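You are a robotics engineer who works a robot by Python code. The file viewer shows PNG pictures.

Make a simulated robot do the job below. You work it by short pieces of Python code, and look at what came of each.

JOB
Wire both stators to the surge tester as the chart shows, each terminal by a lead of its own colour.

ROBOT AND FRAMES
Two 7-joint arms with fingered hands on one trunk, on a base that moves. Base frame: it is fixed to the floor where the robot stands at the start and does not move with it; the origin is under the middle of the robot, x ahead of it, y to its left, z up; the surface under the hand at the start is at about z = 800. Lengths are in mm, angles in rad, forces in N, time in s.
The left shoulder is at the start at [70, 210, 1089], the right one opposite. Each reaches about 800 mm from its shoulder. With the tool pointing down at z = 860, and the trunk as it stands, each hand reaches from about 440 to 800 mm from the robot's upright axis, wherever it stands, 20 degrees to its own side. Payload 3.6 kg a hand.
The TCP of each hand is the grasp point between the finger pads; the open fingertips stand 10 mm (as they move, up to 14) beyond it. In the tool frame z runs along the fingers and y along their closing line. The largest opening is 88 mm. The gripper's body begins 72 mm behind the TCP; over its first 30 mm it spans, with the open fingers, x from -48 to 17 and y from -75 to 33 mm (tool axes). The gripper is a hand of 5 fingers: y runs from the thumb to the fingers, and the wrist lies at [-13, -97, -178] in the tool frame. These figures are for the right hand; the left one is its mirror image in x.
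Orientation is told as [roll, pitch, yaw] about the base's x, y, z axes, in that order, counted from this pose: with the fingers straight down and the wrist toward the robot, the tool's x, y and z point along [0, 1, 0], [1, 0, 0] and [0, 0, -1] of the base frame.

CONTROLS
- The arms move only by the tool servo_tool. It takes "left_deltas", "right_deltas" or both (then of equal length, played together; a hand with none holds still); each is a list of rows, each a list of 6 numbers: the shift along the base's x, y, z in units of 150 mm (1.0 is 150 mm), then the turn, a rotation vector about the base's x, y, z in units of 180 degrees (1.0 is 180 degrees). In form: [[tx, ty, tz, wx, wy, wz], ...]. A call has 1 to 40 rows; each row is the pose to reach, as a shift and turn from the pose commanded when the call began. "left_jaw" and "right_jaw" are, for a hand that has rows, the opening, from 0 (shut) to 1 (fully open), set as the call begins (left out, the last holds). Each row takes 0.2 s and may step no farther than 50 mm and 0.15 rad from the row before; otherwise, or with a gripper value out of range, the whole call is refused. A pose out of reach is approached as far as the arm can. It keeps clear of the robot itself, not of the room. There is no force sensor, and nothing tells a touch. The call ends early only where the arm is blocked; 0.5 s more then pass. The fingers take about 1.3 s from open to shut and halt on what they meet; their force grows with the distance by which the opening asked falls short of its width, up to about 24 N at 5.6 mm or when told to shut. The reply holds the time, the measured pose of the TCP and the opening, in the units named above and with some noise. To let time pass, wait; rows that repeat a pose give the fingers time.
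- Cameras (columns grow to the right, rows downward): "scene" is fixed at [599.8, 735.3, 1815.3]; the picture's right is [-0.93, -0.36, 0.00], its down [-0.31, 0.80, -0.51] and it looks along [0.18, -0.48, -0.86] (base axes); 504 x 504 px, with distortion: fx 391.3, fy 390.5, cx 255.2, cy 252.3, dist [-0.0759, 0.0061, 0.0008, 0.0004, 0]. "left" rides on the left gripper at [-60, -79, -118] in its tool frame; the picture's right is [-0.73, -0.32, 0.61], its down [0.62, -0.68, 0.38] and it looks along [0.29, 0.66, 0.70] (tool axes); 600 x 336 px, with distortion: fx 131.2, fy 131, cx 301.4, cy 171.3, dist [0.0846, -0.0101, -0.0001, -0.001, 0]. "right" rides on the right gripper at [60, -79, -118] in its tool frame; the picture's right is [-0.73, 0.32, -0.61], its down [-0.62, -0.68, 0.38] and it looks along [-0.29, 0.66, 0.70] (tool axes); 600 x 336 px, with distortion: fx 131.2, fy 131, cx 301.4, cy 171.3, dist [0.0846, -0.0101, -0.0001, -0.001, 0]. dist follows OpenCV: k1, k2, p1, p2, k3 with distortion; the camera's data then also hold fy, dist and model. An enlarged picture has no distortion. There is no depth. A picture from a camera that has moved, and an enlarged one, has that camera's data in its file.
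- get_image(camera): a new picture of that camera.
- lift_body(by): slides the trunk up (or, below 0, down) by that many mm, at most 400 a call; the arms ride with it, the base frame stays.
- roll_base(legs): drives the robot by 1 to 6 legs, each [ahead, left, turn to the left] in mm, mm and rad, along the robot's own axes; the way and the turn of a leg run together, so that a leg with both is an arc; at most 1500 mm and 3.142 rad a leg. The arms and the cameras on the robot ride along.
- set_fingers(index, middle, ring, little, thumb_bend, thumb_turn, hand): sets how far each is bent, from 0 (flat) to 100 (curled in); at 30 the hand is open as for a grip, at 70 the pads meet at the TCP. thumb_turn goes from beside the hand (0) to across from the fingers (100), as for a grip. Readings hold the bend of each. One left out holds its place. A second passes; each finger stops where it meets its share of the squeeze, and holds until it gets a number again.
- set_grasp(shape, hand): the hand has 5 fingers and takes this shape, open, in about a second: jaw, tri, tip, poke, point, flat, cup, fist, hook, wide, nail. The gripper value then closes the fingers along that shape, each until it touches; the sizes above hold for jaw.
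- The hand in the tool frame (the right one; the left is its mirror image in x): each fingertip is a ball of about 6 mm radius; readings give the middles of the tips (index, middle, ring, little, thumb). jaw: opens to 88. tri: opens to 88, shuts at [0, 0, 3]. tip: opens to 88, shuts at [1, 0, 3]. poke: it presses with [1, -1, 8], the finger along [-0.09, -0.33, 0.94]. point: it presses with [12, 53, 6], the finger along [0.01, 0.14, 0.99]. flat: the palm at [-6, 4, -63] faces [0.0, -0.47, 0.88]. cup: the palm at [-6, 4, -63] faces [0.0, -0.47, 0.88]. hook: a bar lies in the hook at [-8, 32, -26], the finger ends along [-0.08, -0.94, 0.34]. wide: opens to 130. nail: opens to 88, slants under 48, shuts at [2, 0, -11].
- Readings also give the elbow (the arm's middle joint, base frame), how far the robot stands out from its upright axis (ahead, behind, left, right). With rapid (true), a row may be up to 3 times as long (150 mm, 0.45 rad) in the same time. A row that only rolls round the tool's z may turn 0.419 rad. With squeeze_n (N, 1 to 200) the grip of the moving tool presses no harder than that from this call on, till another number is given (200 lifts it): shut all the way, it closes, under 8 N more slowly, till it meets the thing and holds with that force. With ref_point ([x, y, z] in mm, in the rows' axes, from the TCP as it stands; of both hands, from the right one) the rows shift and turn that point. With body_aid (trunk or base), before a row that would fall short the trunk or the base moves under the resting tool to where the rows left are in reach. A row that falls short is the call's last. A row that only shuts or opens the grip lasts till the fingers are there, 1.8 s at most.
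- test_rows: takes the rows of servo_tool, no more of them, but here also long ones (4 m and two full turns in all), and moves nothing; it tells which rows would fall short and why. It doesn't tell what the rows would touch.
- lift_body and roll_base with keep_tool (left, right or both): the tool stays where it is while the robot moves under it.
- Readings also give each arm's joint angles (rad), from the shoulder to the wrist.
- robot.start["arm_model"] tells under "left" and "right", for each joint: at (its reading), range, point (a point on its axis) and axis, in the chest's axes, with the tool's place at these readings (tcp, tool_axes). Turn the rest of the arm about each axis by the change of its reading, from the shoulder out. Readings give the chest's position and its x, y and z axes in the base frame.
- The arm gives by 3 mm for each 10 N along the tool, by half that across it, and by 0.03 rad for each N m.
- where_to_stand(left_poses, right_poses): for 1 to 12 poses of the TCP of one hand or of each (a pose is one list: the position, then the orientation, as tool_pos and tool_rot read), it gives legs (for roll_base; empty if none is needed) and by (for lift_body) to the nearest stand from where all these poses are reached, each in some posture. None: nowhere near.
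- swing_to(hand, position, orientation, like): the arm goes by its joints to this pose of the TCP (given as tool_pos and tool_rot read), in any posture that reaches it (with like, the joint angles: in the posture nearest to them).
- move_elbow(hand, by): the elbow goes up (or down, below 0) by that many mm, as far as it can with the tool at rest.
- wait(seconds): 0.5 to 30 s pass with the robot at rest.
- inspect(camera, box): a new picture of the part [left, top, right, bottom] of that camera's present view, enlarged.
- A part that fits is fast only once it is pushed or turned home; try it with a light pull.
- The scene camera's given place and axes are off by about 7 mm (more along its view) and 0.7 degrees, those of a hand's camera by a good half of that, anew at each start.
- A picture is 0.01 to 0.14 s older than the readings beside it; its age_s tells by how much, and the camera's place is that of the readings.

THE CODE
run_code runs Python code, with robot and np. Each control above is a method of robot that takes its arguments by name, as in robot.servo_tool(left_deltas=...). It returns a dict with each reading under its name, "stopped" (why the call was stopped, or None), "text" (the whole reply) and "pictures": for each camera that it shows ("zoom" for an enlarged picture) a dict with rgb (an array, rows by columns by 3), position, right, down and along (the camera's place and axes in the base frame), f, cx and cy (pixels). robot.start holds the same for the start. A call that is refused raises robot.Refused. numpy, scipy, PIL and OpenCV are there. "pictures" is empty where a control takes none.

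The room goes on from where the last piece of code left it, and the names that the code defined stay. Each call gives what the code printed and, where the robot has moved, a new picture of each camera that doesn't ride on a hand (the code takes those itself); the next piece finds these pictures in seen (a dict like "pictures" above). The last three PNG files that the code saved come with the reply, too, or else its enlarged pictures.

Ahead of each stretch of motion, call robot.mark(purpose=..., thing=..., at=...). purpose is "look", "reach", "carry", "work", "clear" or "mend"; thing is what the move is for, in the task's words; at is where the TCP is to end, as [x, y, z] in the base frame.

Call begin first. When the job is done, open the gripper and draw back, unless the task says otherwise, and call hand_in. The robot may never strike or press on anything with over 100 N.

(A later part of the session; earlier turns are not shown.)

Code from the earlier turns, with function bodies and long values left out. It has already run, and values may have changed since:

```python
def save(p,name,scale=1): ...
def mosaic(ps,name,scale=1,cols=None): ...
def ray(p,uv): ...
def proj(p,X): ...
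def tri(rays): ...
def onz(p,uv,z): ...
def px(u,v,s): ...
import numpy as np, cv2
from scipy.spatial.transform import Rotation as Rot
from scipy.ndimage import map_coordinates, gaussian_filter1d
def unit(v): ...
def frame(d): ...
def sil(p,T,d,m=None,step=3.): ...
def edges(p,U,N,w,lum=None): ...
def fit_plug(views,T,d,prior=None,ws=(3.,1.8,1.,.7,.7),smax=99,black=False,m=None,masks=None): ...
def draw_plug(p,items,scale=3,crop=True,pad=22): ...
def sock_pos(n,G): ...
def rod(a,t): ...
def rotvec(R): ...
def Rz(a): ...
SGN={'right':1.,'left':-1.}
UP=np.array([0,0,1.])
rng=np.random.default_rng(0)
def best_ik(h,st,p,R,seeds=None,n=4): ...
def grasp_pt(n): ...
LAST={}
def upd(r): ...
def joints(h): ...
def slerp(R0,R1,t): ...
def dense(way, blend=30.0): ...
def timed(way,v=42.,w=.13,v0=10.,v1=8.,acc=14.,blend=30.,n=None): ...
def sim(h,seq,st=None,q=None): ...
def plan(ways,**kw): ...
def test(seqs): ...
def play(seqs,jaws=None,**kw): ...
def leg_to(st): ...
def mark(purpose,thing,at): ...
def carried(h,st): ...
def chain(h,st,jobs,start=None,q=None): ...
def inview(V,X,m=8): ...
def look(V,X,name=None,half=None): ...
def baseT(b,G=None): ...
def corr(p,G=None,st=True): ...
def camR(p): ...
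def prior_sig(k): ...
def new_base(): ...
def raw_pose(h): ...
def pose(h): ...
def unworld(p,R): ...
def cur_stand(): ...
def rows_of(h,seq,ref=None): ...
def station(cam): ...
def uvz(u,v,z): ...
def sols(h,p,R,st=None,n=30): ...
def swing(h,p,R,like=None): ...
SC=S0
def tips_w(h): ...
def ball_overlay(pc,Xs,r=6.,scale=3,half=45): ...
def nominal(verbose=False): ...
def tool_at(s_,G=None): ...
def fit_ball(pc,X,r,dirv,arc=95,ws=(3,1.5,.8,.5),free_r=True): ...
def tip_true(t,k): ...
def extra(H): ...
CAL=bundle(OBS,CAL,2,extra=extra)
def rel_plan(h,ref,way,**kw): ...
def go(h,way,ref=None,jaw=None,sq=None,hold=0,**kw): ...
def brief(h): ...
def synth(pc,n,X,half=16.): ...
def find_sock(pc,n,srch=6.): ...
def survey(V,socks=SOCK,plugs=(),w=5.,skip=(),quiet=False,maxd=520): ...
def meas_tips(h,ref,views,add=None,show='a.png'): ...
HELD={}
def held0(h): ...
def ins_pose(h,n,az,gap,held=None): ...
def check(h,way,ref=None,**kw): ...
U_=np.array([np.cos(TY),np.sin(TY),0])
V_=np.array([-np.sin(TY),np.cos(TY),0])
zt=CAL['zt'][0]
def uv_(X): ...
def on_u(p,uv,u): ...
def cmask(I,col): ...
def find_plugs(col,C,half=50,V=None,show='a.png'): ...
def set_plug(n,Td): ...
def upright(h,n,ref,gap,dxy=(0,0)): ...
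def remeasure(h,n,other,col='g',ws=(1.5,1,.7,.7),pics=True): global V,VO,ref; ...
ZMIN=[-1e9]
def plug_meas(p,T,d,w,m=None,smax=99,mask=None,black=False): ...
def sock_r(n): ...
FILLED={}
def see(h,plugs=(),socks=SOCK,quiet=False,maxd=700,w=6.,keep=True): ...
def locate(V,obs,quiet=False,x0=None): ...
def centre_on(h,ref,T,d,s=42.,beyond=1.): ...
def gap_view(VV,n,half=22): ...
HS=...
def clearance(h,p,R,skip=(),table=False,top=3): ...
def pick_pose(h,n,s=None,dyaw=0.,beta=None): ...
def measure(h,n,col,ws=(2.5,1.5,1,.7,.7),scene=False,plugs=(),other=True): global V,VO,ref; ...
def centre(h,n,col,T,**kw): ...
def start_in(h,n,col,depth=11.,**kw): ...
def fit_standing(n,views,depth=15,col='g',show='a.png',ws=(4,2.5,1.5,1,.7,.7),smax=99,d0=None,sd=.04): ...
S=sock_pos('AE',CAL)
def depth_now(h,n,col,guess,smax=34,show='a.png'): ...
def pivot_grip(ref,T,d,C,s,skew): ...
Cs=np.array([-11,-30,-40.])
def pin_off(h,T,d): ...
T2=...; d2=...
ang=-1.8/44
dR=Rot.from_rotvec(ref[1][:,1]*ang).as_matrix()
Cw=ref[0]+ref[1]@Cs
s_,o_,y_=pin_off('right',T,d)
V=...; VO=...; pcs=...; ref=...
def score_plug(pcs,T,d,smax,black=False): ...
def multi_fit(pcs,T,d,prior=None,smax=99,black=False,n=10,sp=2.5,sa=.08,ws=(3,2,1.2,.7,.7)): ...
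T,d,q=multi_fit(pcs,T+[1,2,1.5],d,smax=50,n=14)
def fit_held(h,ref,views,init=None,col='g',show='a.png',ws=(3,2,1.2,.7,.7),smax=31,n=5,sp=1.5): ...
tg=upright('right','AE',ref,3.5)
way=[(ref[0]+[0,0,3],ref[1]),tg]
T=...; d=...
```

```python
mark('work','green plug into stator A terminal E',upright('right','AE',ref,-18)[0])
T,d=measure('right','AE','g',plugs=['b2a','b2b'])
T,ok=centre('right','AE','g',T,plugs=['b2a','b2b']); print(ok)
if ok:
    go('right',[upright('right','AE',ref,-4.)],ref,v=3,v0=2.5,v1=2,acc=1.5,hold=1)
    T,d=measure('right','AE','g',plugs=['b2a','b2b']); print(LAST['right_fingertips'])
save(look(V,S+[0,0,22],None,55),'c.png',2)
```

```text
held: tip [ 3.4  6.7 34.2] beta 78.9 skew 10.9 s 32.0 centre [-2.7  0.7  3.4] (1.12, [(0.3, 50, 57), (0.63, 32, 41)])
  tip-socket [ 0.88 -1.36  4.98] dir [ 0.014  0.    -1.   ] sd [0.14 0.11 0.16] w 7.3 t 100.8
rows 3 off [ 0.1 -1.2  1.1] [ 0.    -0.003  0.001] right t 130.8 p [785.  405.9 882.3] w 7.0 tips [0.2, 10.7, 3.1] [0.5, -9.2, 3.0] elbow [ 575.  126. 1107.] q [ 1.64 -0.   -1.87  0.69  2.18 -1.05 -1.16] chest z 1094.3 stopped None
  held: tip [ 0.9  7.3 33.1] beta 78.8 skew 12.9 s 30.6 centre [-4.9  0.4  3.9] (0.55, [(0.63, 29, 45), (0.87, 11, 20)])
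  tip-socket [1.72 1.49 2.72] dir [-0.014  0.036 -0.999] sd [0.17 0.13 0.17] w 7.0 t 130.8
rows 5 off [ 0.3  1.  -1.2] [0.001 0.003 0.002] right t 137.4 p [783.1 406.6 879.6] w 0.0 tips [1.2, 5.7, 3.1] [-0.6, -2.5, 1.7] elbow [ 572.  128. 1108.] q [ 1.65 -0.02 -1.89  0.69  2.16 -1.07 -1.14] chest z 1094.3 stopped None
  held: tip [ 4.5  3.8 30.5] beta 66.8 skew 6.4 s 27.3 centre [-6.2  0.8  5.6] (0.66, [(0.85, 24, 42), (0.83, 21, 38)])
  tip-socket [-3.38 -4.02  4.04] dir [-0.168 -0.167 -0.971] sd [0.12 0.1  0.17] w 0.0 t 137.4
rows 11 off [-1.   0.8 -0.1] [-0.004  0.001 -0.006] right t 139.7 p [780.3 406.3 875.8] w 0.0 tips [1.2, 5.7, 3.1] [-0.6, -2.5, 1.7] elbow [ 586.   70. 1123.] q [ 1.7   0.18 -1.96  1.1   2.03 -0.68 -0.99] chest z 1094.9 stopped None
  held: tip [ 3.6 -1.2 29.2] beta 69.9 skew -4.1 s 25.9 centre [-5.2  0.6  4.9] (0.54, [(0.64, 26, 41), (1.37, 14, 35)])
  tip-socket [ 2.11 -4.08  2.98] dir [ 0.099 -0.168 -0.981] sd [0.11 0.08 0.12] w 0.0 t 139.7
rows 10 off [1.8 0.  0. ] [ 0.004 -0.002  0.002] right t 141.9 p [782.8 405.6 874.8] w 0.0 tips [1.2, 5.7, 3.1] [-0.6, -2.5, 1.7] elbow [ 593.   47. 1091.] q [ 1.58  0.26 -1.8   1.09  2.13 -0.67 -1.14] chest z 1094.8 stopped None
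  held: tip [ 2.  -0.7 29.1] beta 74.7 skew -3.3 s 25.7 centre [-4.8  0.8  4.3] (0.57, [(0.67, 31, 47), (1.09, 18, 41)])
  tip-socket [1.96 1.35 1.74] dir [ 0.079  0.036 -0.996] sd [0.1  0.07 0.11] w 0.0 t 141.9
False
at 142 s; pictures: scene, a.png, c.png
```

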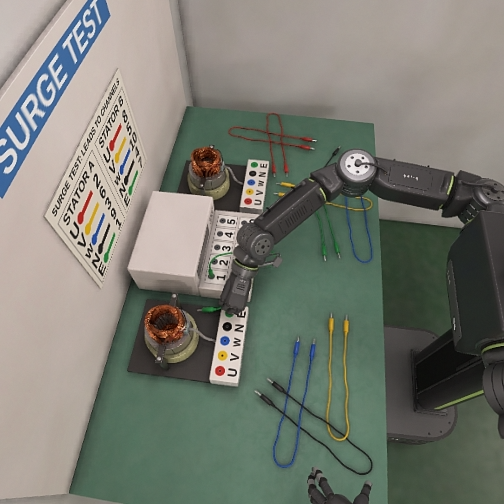

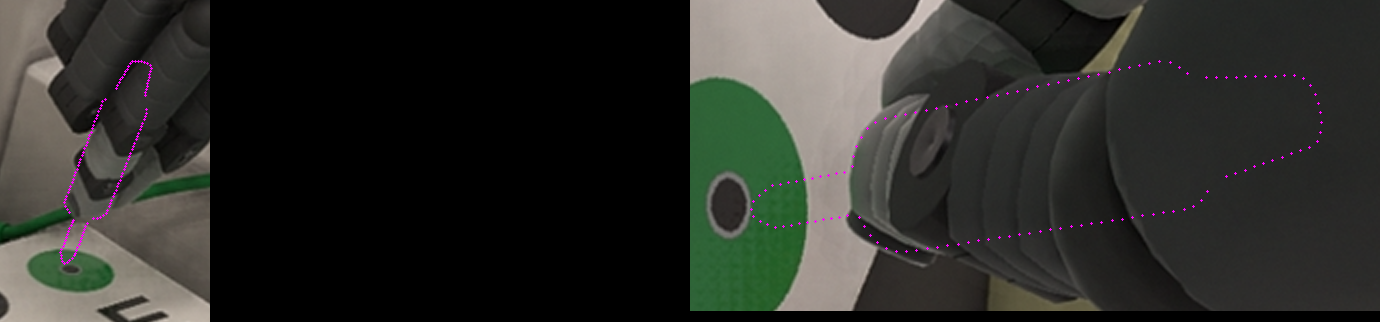

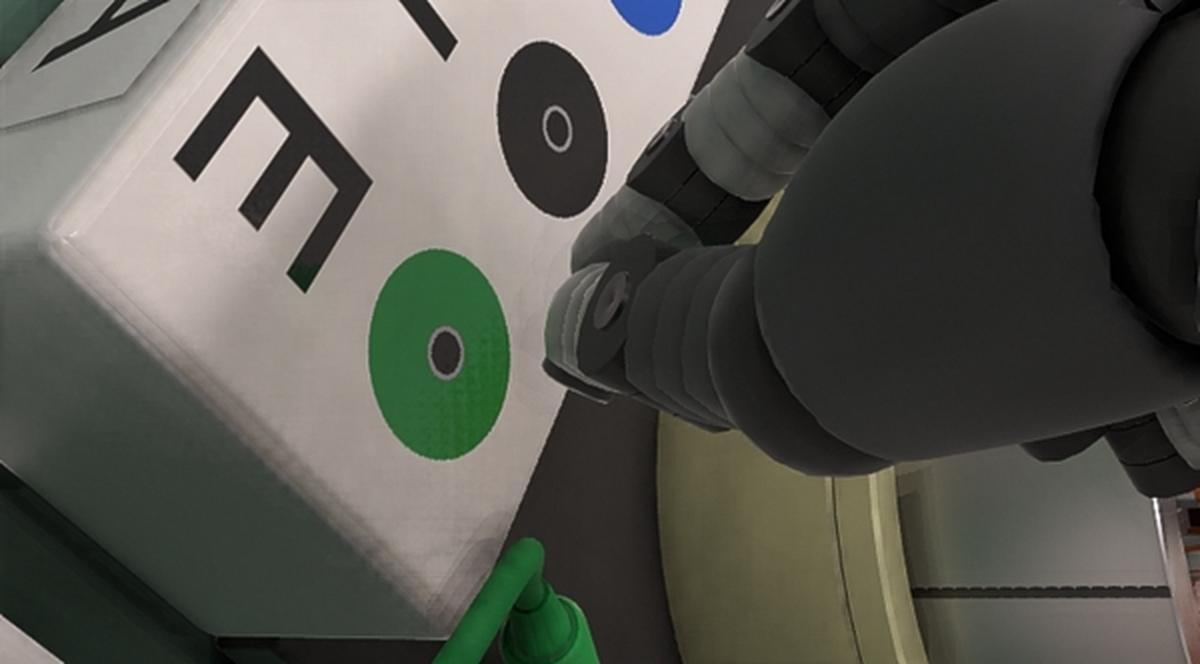

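```python
save(look(SC,uvz(890,180,840),None,45),'a.png',2); save(look(VO,uvz(900,200,830),None,45),'b.png',2); save(V,'c.png',2); print(LAST['time_s'])
```

```text
141.9
at 142 s; pictures: a.png, b.png, c.png
```

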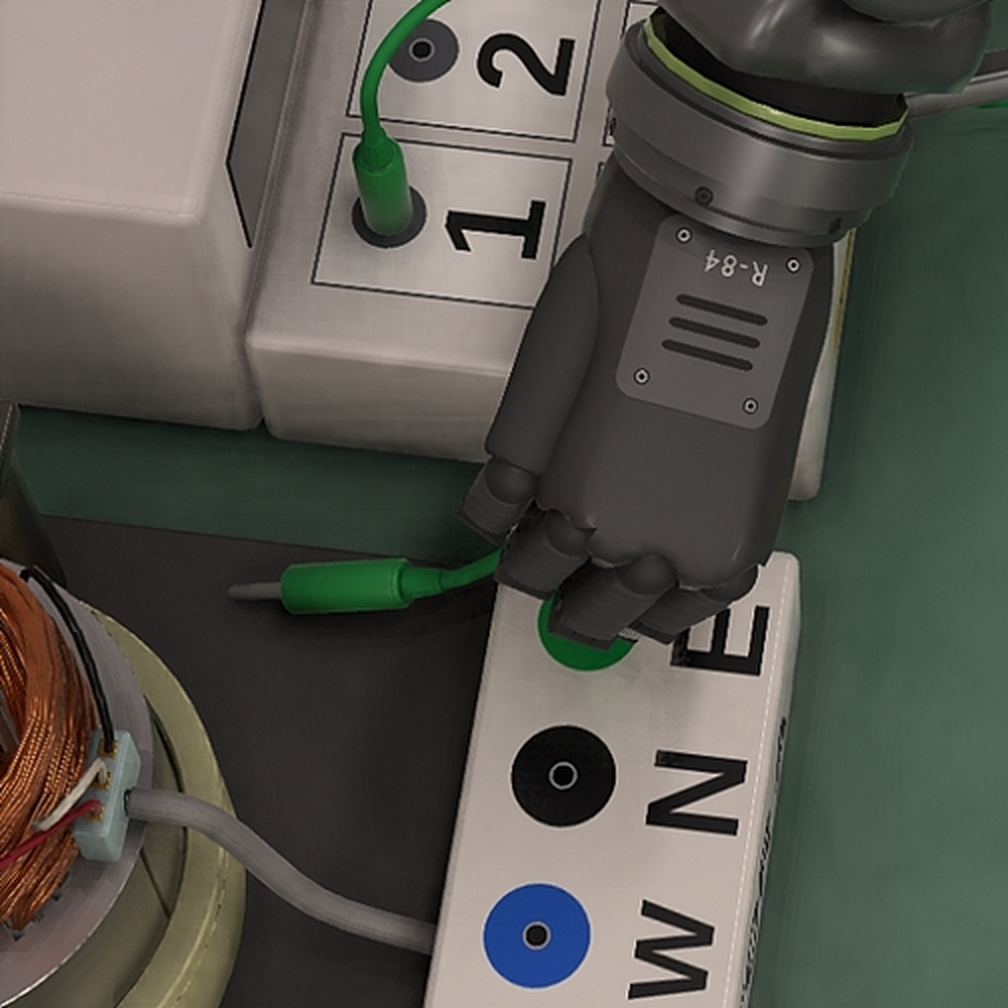

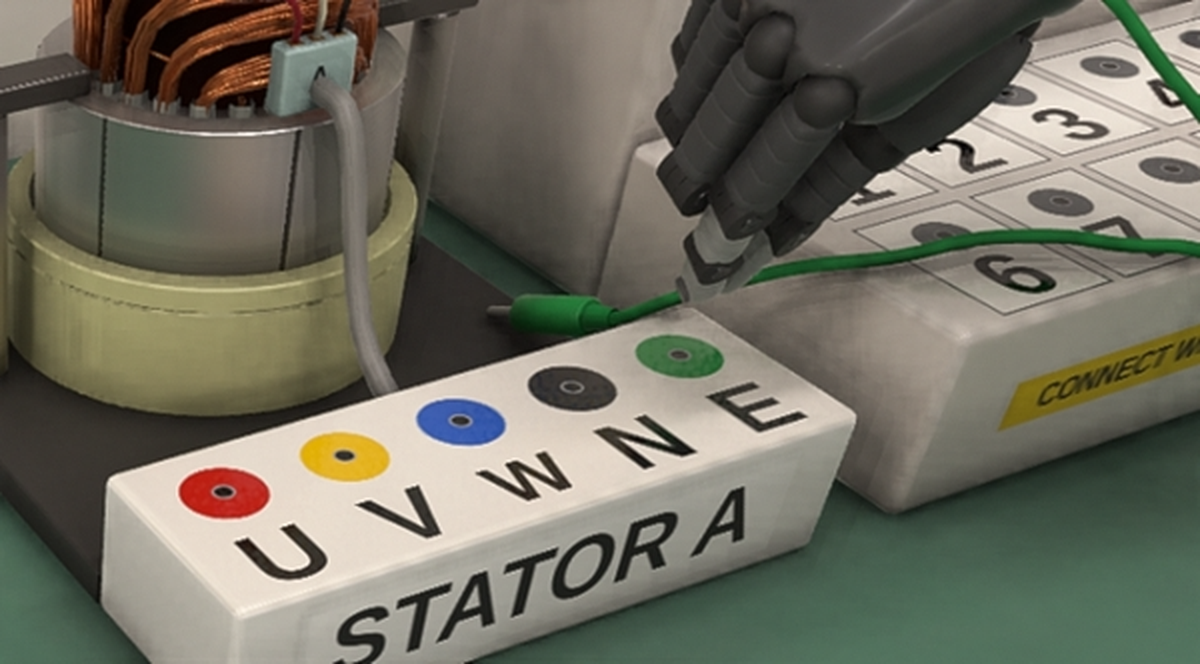

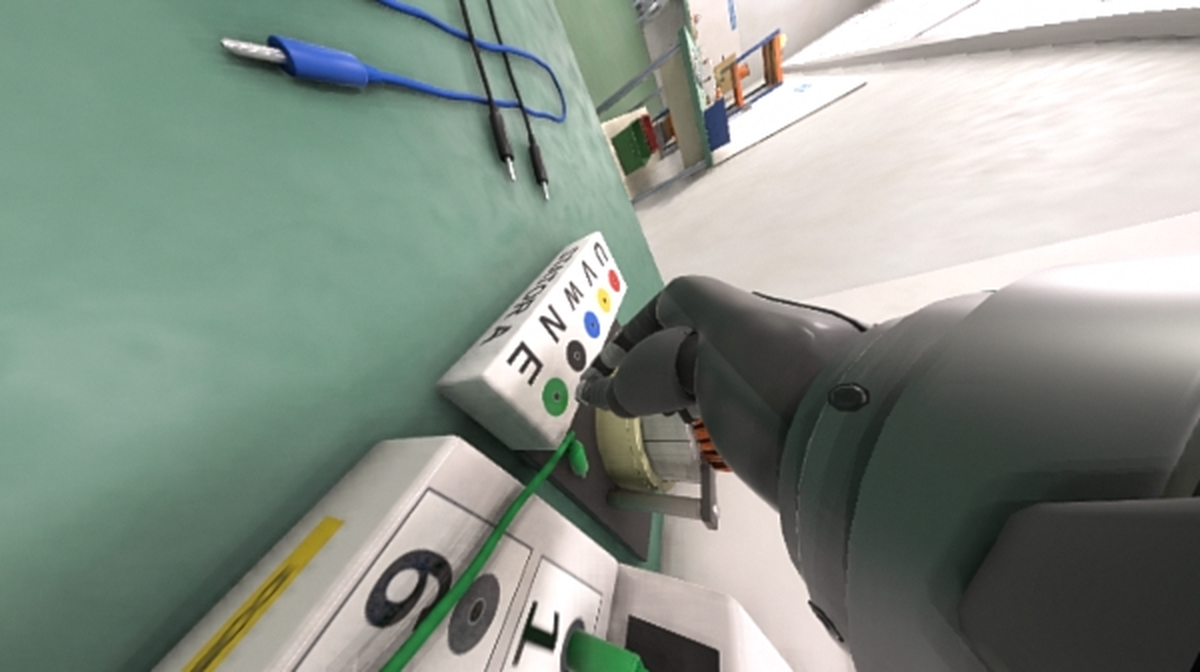

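```python
pS=corr(look(SC,uvz(890,180,840),None,45)); pL=corr(look(VO,uvz(900,200,830),None,45))
def tri2(a,b,p1=None,p2=None,s=2):
    X,e=tri([ray(p1 or pS,px(*a,s)),ray(p2 or pL,px(*b,s))]); print(uv_(X),e); return X
Tg=tri2((230,593),(487,313)); Rg_=tri2((440,579),(617,317))
pcs=[corr(look(VV,(Tg+Rg_)/2,None,35 if VV is SC else 45)) for VV in (SC,VO)]
T,d,q=multi_fit(pcs,Tg,unit(Tg-Rg_),n=4,sp=1); print(uv_(T),np.array([d@U_,d@V_,d[2]]),q)
mosaic([draw_plug(pc,[(T,d)],3,pad=25) for pc in pcs],'a.png')
pS2=corr(look(SC,uvz(1000,230,900),None,70)); pL2=corr(look(VO,uvz(1000,230,900),None,75)); save(pS2,'b.png',2); save(pL2,'c.png',2)
```

```text
[957.  201.6  13.3] [0.0, 0.0]
[902.3 200.1  37.4] [0.8, 0.8]
[957.1 201.9  14.5] [ 0.91852116  0.0004018  -0.39537162] (1.49, [(0.27, 123, 128), (0.27, 62, 79)])
at 142 s; pictures: a.png, b.png, c.png
```

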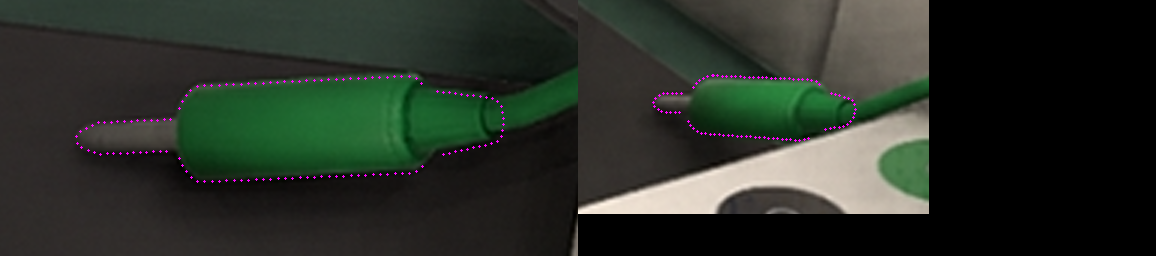

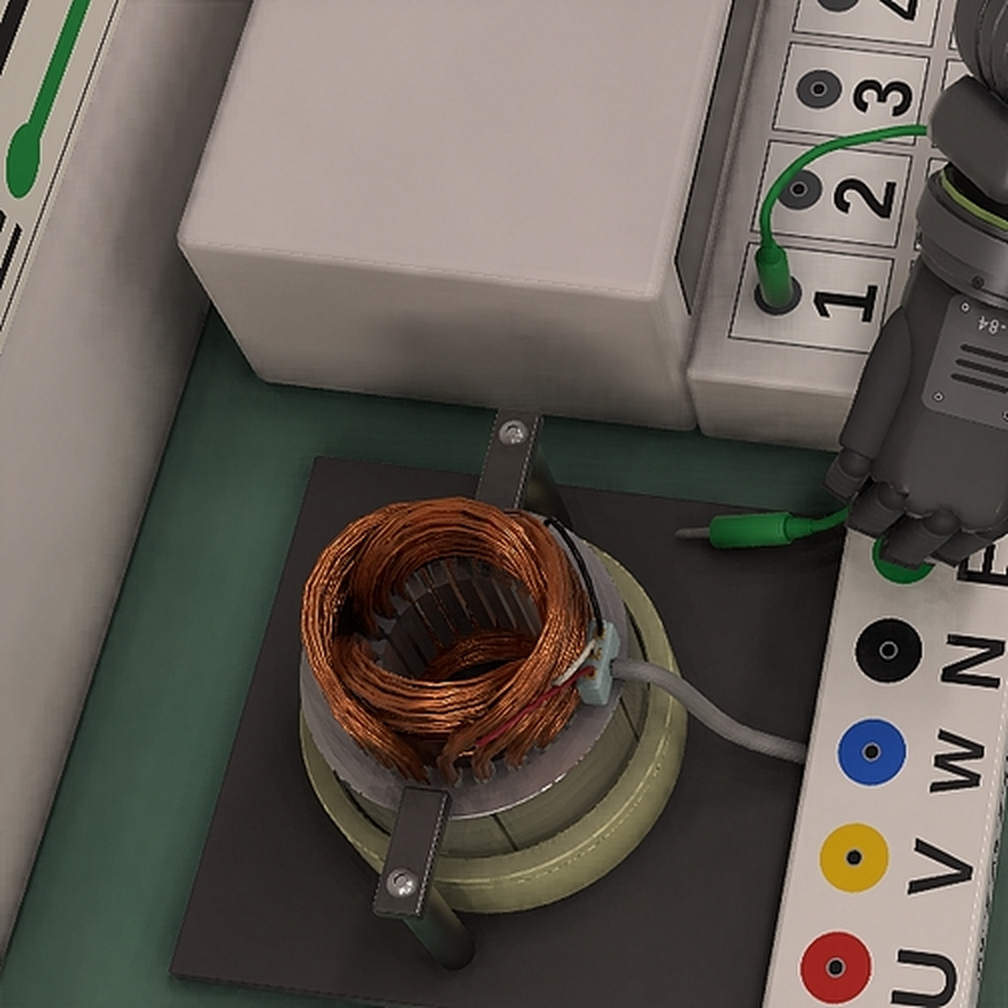

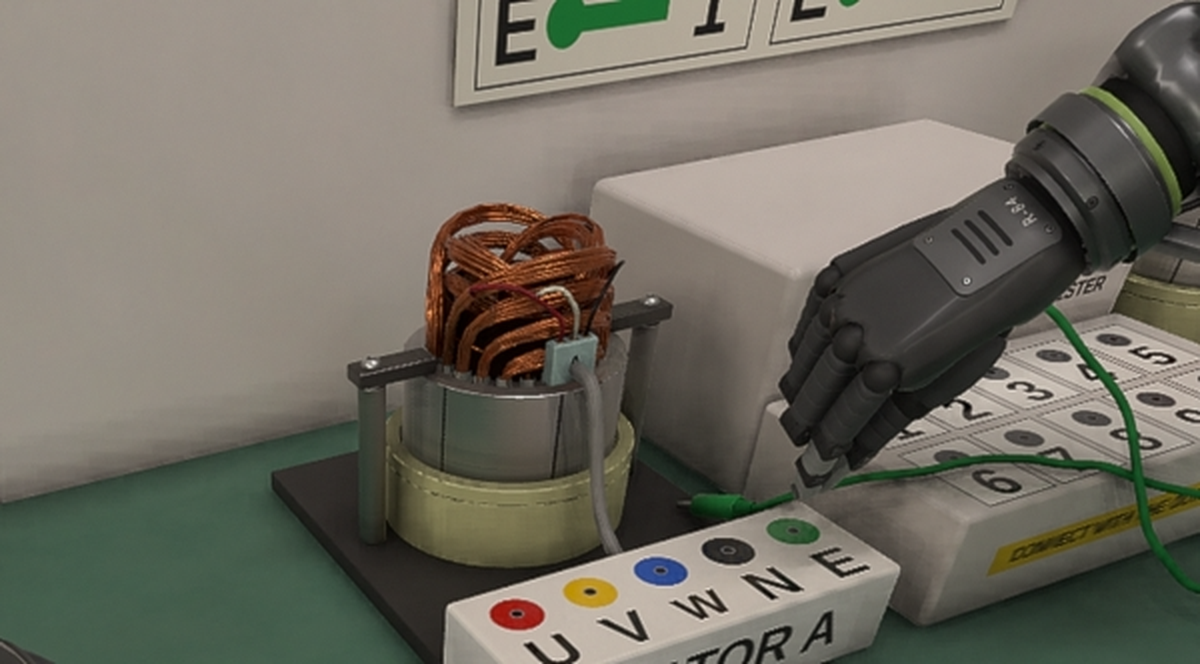

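```python
for a,b in (((513,431),(651,299)),((402,882),(371,362)),((655,297),(795,272)),((182,243),(597,182)),((620,668),(577,365)),((173,973),(273,473))): tri2(a,b,pS2,pL2)
print(uv_(onz(pS2,px(445,620,2),zt+165)),uv_(onz(pS2,px(305,620,2),zt+165)),uv_(onz(pS2,px(688,720,2),zt+40)))
```

```text
[1004.3  205.4  108. ] [0.0, 0.0]
[1004.2  367.9  107.7] [0.1, 0.1]
[960.7 154.2 124.8] [0.1, 0.1]
[1135.9  154.4  125.4] [0.5, 0.5]
[947.6 288.  110.4] [0.1, 0.1]
[1103.2  387.3   11.8] [0.5, 0.5]
[995.7 296.5 165. ] [1040.6  302.1  165. ] [933.6 281.8  40. ]
at 142 s; pictures: none, as the robot has not moved
```

```python
def clearance(h,p,R,skip=(),table=False,top=3):
    out=[]; zt=CAL['zt'][0]
    BX={'panel':(817,957,-106,155,61),'tback':(957,1140,-106,155,127),'blkA':(816,887,188,390,46),'blkB':(817,887,-338,-138,46),'plateA':(887,1105,187,388,12),'plateB':(887,1105,-338,-138,12),'wall':(1160,1300,-900,1000,900)}
    if table: BX['table']=(440,1200,-640,800,0)
    CY=[]
    for nm,v0 in (('A',287),('B',-239)): CY+=[(nm+'ring',1004,v0,70,50),(nm+'core',1004,v0,56,102),(nm+'wind',1004,v0,48,168),(nm+'p1',1004,v0-82,10,110),(nm+'p2',1004,v0+82,10,110),(nm+'conn',950,v0,14,140),(nm+'cord',925,v0,12,110),(nm+'cord2',900,v0,10,50)]
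    for n,(c,r) in HS.items():
        X=p+R@(np.array(c)*[SGN[h],1,1]); q=np.array([X@U_,X@V_,X[2]-zt])
        for b,(u0,u1,v0,v1,z1) in BX.items():
            e=np.maximum(np.array([u0,v0,-50])-q,q-[u1,v1,z1]); out.append(((np.linalg.norm(np.maximum(e,0)) if e.max()>0 else e.max())-r,n,b))
        for b,u0,v0,rr,z1 in CY:
            e=np.array([np.hypot(q[0]-u0,q[1]-v0)-rr,q[2]-z1]); out.append(((np.linalg.norm(np.maximum(e,0)) if e.max()>0 else e.max())-r,n,b))
        for m in FILLED:
            if m in skip: continue
            S=sock_pos(m,CAL)
            for z0,z1,rr in ((0,32,6),(32,44,4)): out.append((np.linalg.norm(X-(S+[0,0,np.clip(X[2]-S[2],z0,z1)]))-r-rr,n,m))
    out.sort(); return [(round(float(a),1),b,c) for a,b,c in out[:top]]
def grip_pose(h,T,d,s,beta,roll=0.,flip=False):
    dn=unit(-UP+d*d[2]); dn=rod(d,np.radians(roll))@dn; b=np.radians(beta); z=d*np.sin(b)+dn*np.cos(b); x=SGN[h]*(d*np.cos(b)-dn*np.sin(b))*(-1 if flip else 1)
    R=np.stack([x,np.cross(z,x),z],1); return T-s*d-R@[0,-.6,2.6],R
Tf,df=T.copy(),d.copy(); res_=[]
for h in ('right','left'):
    for be in (25,32,40,48):
        for ro in (-40,-30,-20,-10,0,10,20,30,40):
            for s_ in (36,41):
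                p,R=grip_pose(h,Tf,df,s_,be,ro); c=clearance(h,p,R,top=2); res_.append((c[0][0],h,be,ro,s_,c))
res_.sort(reverse=True)
for h in ('right','left'):
    for r_ in [x for x in res_ if x[1]==h][:9]:
        p,R=grip_pose(h,Tf,df,r_[4],r_[2],r_[3]); b_=best_ik(h,cur_stand(),p,R,[joints(h)],2); print(r_,b_ and (round(b_[0],2),b_[1].round(2)))
```

```text
(4.0, 'right', 40, -20, 36, [(4.0, 'rdip', 'blkA'), (4.2, 'ttip', 'plateA')]) None
(3.4, 'right', 40, -20, 41, [(3.4, 'rdip', 'blkA'), (6.2, 'ttip', 'plateA')]) None
(2.6, 'right', 40, -30, 41, [(2.6, 'tmcp', 'blkA'), (3.4, 'rdip', 'blkA')]) None
(1.6, 'right', 40, -30, 36, [(1.6, 'ttip', 'plateA'), (4.0, 'rdip', 'blkA')]) None
(1.1, 'right', 32, -40, 41, [(1.1, 'ttip', 'plateA'), (3.4, 'thenar', 'Acord2')]) None
(0.8, 'right', 32, -30, 41, [(0.8, 'cuff', 'Acord'), (3.5, 'ttip', 'plateA')]) None
(0.3, 'right', 40, -10, 41, [(0.3, 'cam', 'Aconn'), (2.5, 'cam', 'Awind')]) None
(-0.1, 'right', 40, 20, 41, [(-0.1, 'iph', 'panel'), (0.3, 'rdip', 'blkA')]) None
(-0.5, 'right', 40, 20, 36, [(-0.5, 'iph', 'panel'), (1.1, 'rdip', 'blkA')]) None
(7.8, 'left', 25, -10, 41, [(7.8, 'rpip', 'blkA'), (8.9, 'itip', 'plateA')]) None
(6.9, 'left', 25, -10, 36, [(6.9, 'itip', 'plateA'), (9.1, 'rpip', 'blkA')]) None
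(4.3, 'left', 32, -10, 36, [(4.3, 'rpip', 'blkA'), (6.9, 'itip', 'plateA')]) None
(4.0, 'left', 25, -20, 36, [(4.0, 'itip', 'plateA'), (4.1, 'rpip', 'blkA')]) None
(3.4, 'left', 32, -10, 41, [(3.4, 'rpip', 'blkA'), (6.4, 'rdip', 'blkA')]) None
(3.4, 'left', 25, 0, 41, [(3.4, 'tmcp', 'panel'), (9.0, 'tip_', 'panel')]) None
(3.1, 'left', 32, 0, 41, [(3.1, 'tmcp', 'panel'), (7.4, 'rdip', 'blkA')]) None
(2.4, 'left', 40, 0, 41, [(2.4, 'tmcp', 'panel'), (2.5, 'rdip', 'blkA')]) None
(2.3, 'left', 25, 0, 36, [(2.3, 'tmcp', 'panel'), (9.0, 'tip_', 'panel')]) None
at 142 s; pictures: none, as the robot has not moved
```

```python
lib=r'''
from scipy.ndimage import distance_transform_edt
def trace(pcs,col,P0,d0,L=200,step=5.,turn=.5):
    DT=[]
    for p in pcs:
        m=cmask(p['rgb'],col); DT.append(distance_transform_edt(~m)-distance_transform_edt(m))
    def cost(X):
        c=np.zeros(len(X))
        for p,D in zip(pcs,DT):
            uv=np.atleast_2d(proj(p,X)); z=(X-p['position'])@p['along']; H,W=D.shape; ok=(uv[:,0]>0)&(uv[:,0]<W-1)&(uv[:,1]>0)&(uv[:,1]<H-1)&(z>10)
            e=map_coordinates(D,[uv[:,1],uv[:,0]],order=1,mode='nearest')*z/p['f']+2; c+=np.where(ok,np.minimum(np.maximum(e,0)**2,9),4)
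        return c
    beam=[(0.,[np.array(P0,float)],unit(d0))]; g=np.array([(a,b) for a in np.linspace(-turn,turn,11) for b in np.linspace(-turn,turn,11)])
    for k in range(int(L/step)):
        new=[]
        for c,path,d in beam:
            a,b=frame(d); D=d+np.outer(g[:,0],a)+np.outer(g[:,1],b); D/=np.linalg.norm(D,axis=1)[:,None]; X=path[-1]+step*D; cc=c+cost(X)+12*(g**2).sum(1)
            for i in np.argsort(cc)[:6]: new.append((cc[i],path+[X[i]],D[i]))
        new.sort(key=lambda t:t[0]); beam=new[:40]
    P=np.array(beam[0][1]); return P,cost(P)
'''
open('lib13.py','w').write(lib); exec(lib)
pR=corr(look(V,uvz(860,150,860),None,120)); pL3=corr(look(VO,uvz(850,130,860),None,55))
P,c=trace([pR,pL3],'g',Tf-61*df,-df,170)
for i in range(0,len(P),2): print(i*5,uv_(P[i]),c[i].round(1))
def draw_pts(p,P,s=2):
    I=cv2.resize(p['rgb'],None,fx=s,fy=s)
    for u in np.atleast_2d(proj(p,P)): cv2.circle(I,(int(u[0]*s),int(u[1]*s)),2,(255,0,255),-1)
    return I
mosaic([draw_pts(pR,P),draw_pts(pL3,P)],'a.png',1,1)
```

```text
0 [901.1 201.9  38.6] 0.1
10 [893.  199.6  44. ] 0.2
20 [885.8 195.7  49.8] 0.3
30 [879.8 190.   55.3] 9.0
40 [874.  183.9  60.9] 9.0
50 [869.  175.6  62.1] 1.2
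60 [866.3 166.   62.2] 0.5
70 [862.6 156.7  62.6] 0.0
80 [858.2 147.8  63.8] 0.4
90 [853.9 138.9  65.4] 0.6
100 [850.  130.1  68. ] 0.4
110 [846. 121.  69.] 0.4
120 [842.1 111.8  68.5] 0.3
130 [838.3 102.6  68. ] 4.3
140 [834.3  93.5  67. ] 4.3
150 [829.3  84.9  65.7] 4.3
160 [824.5  76.1  65.5] 4.0
170 [819.6  67.5  64.3] 4.2
at 142 s; pictures: a.png
```

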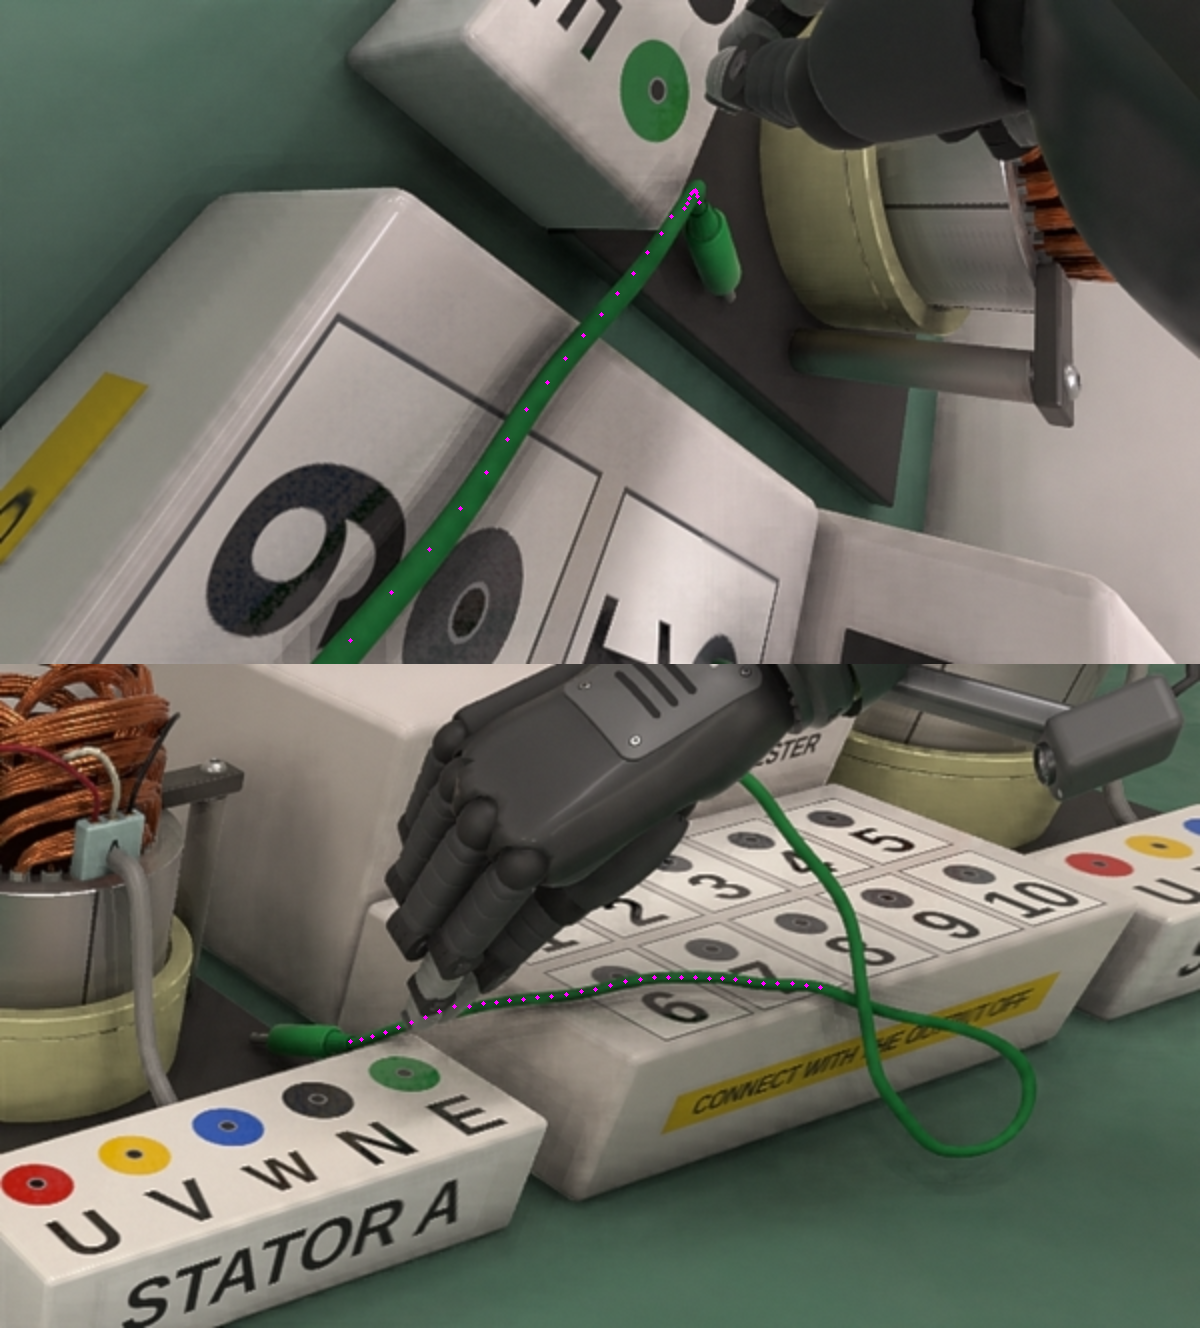

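```python
Pc=P[10]; dc=unit(P[8]-P[12]); print(uv_(Pc),dc@U_,dc@V_,dc[2])
for be in (10,20,30):
    for sk in (0,15):
        dd=Rz(np.radians(sk))@dc; p,R=grip_pose('right',Pc,dd,0,be); b_=best_ik('right',cur_stand(),p,R,[joints('right')],0); print(be,sk,clearance('right',p,R,top=2),b_ and (round(b_[0],2),b_[1].round(2)))
dd=Rz(np.radians(10))@dc; pcab,Rcab=grip_pose('right',Pc,dd,0,25); pcab=pcab+Rcab[:,2]*.7
way=[(ref[0]+[0,0,45]-20*U_,slerp(ref[1],Rcab,.2)),(pcab+[0,0,50]-25*U_,slerp(ref[1],Rcab,.85)),(pcab+[0,0,16],Rcab)]
print(min(clearance('right',p,R,top=1) for p,R in timed([ref]+way))); check('right',way,ref)
```

```text
[869.  175.6  62.1] 0.397546319099736 0.9149087073258281 -0.06999272411924896
10 0 [(6.8, 'itip', 'panel'), (9.2, 'idip', 'panel')] (np.float64(0.21), array([ 1.87, -0.05, -2.36,  1.14,  1.49, -0.9 ,  1.77]))
10 15 [(11.4, 'itip', 'panel'), (11.9, 'ttip', 'blkA')] (np.float64(0.19), array([ 1.89,  0.02, -2.37,  1.21,  1.48, -0.72,  1.55]))
20 0 [(6.8, 'itip', 'panel'), (7.8, 'idip', 'panel')] None
20 15 [(11.5, 'itip', 'panel'), (11.9, 'idip', 'panel')] (np.float64(0.0), array([ 0.83, -0.1 , -0.42,  1.3 ,  0.09, -1.41,  0.7 ]))
30 0 [(6.4, 'idip', 'panel'), (6.9, 'itip', 'panel')] (np.float64(0.03), array([ 0.72, -0.16, -0.35,  1.4 , -0.09, -1.38,  0.95]))
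30 15 [(10.0, 'idip', 'panel'), (11.6, 'itip', 'panel')] (np.float64(0.11), array([ 0.8 ,  0.01, -0.47,  1.36,  0.28, -1.3 ,  0.81]))
[(16.6, 'itip', 'panel')]
18 {'err': 0.0, 'margin': 0.48, 'end': 0.48, 'elbow_min': 1091, 'q': [1.58, 0.32, -1.78, 1.36, 0.98, -0.93, 1.66]} every row is in reach
at 142 s; pictures: scene
```

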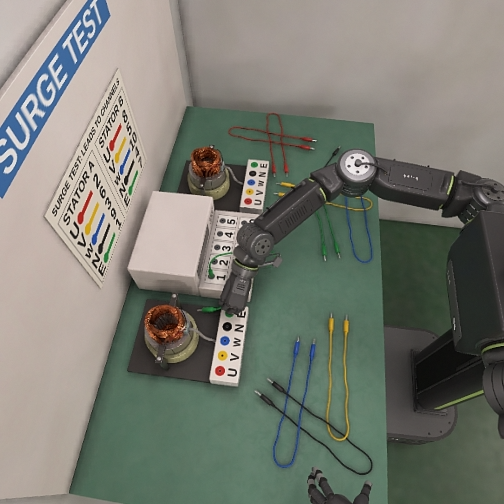

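```python
mark('mend','green lead, cable of the fallen plug',pcab)
go('right',way,ref,jaw=.22,v1=3,acc=10,hold=1)
V,ref=see('right'); VO,_=see('left',['b2a','b2b'],quiet=True)
pcs=[corr(look(V,Pc,None,60)),corr(look(VO,Pc,None,40)),corr(look(SC,Pc,None,35))]
P,c=trace(pcs,'g',Tf-61*df,-df,90); print([ (uv_(P[i]),c[i].round(1)) for i in (8,10,12)])
mosaic([draw_pts(p,P,1) for p in pcs],'a.png',1)
```

```text
rows 20 off [-0.8 -0.3  1.3] [-0.001  0.002  0.001] right t 146.2 p [800.7 374.4 880.5] w 18.8 tips [-0.2, 14.6, 3.1] [0.5, -15.8, 2.6] elbow [ 588.   43. 1152.] q [ 1.8   0.26 -2.1   1.39  1.14 -0.76  1.82] chest z 1095.9 stopped None
  locate: true-reading [ 2.1  2.1 -3.2] [ 0.0008 -0.0023  0.0001] sd [0.23 0.11 0.43] res 0.3 0.5   R80 saw AE AN AU AV AW
[(array([875.1, 181. ,  57.7]), np.float64(0.2)), (array([872.2, 171.7,  60. ]), np.float64(5.2)), (array([867.7, 162.9,  59.3]), np.float64(14.2))]
at 146 s; pictures: scene, a.png
```

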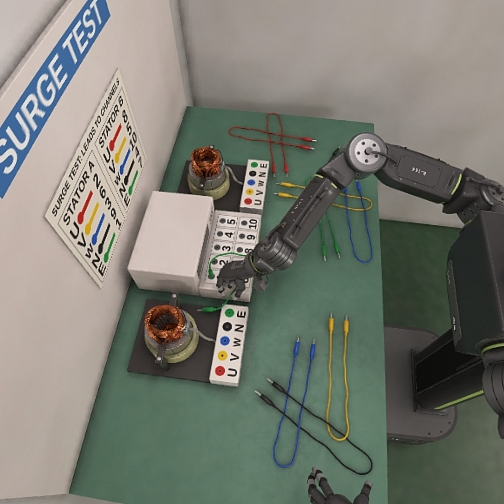

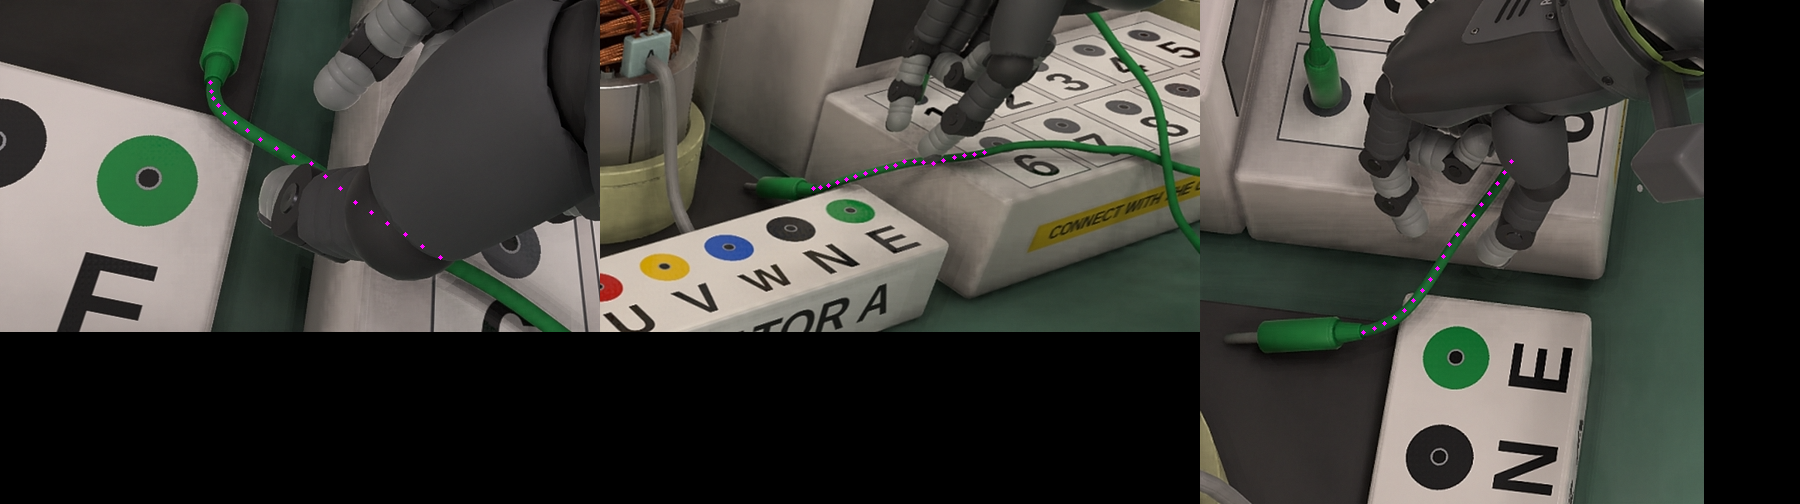

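```python
P,c=trace(pcs[1:],'g',Tf-61*df,-df,70); i=np.argmin(abs(P@V_-177)); Pc=P[i]; dc=unit(P[i-1]-P[i+1]); print(uv_(Pc),c[i-2:i+3].round(1),dc@Rcab)
pcab=Pc-Rcab@[0,-.6,2.6]+Rcab[:,2]*.8; print(clearance('right',pcab,Rcab))
go('right',[(pcab,Rcab)],ref,v0=5,v1=2,acc=5,hold=1)
V,ref=see('right',socks=['AE','AN','AW','AV','AU','1','6'])
e=(Pc-ref[0])@ref[1]; print('cable in tool',e.round(1))
mosaic([draw_pts(corr(look(VV,Pc,None,hf)),P,1) for VV,hf in ((V,50),(VO,25),(SC,25))],'a.png',1)
```

```text
[873.1 176.5  58.7] [0.2 0.2 0.2 0.2 0.3] [0.82467459 0.17132108 0.53903701]
[(7.0, 'ttip', 'blkA'), (7.6, 'idip', 'panel'), (11.1, 'itip', 'panel')]
rows 5 off [-0.  -0.3  0.7] [ 0.001 -0.    -0.001] right t 147.4 p [804.6 375.8 860.6] w 18.8 tips [-0.2, 14.6, 3.1] [0.5, -15.8, 2.6] elbow [ 589.   49. 1137.] q [ 1.76  0.24 -2.1   1.35  1.1  -0.74  1.83] chest z 1095.9 stopped None
  locate: true-reading [ 2.3  2.  -2.7] [ 0.0001 -0.0019  0.0014] sd [0.19 0.12 0.41] res 0.3 0.6   R82 saw AE AN AU AW
cable in tool [ 0.  -0.7  3.1]
at 147 s; pictures: scene, a.png
```

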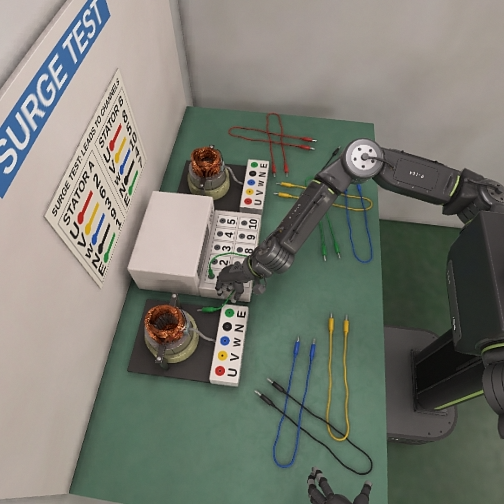

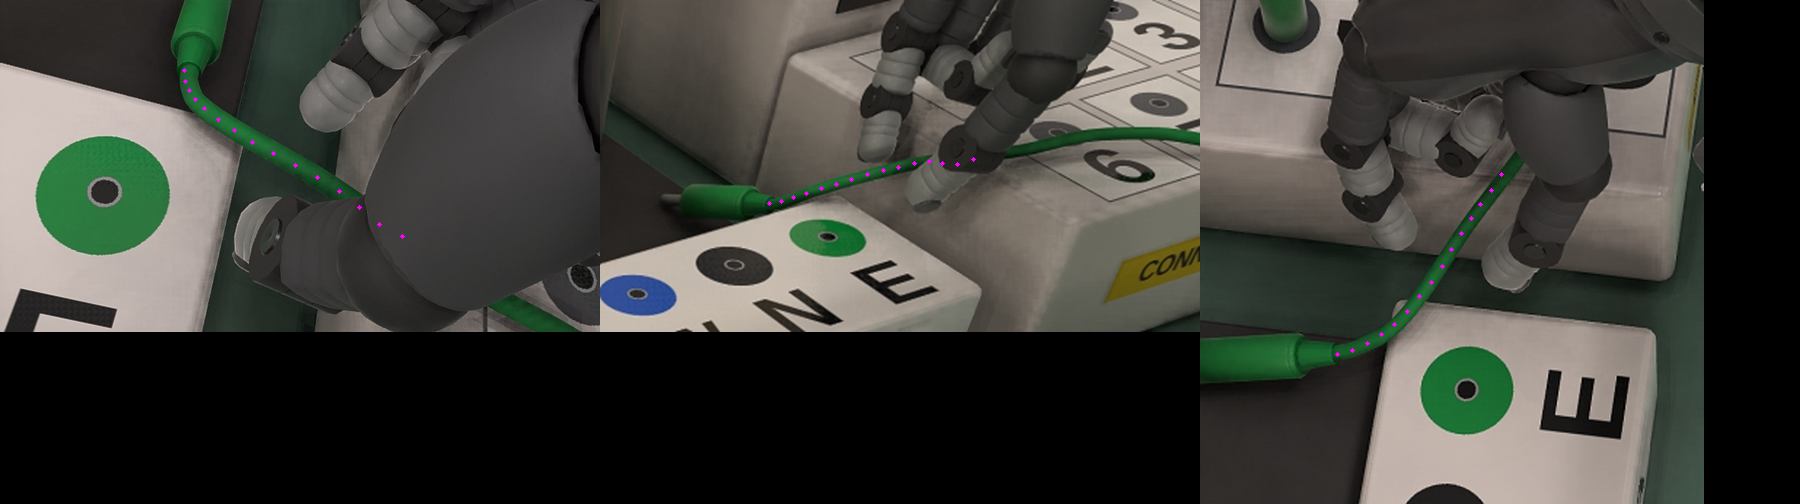

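```python
go('right',[(ref[0]+Rcab[:,2]*1.3,ref[1])],ref,jaw=0.,sq=5,hold=4)
p0,R0_=pose('right'); go('right',[(p0+[0,0,45]-12*U_,R0_)],v=14,v0=5,v1=8,acc=6)
print(LAST['right_fingertips'])
save(look(VO,uvz(880,185,860),None,50),'a.png',2); save(look(SC,uvz(880,185,860),None,40),'b.png',2)
```

```text
rows 5 off [-2.1 -0.7  0. ] [0. 0. 0.] right t 148.9 p [802.5 375.6 859.4] w 0.2 tips [1.7, 5.3, 4.5] [0.6, -4.1, 3.3] elbow [ 589.   47. 1135.] q [ 1.75  0.24 -2.1   1.35  1.1  -0.74  1.83] chest z 1095.9 stopped None
rows 5 off [ 1.2  2.1 -1.1] [ 0.    -0.001 -0.   ] right t 150.6 p [792.  374.8 903.3] w 0.2 tips [1.7, 5.3, 4.5] [0.6, -4.1, 3.3] elbow [ 589.   36. 1164.] q [ 1.85  0.28 -2.09  1.44  1.17 -0.79  1.82] chest z 1094.1 stopped None
[[1.7, 5.3, 4.5], [-7.1, -1.7, -48.1], [-21.1, -4.2, -54.1], [-30.7, -5.3, -58.1], [0.6, -4.1, 3.3]]
at 151 s; pictures: scene, a.png, b.png
```

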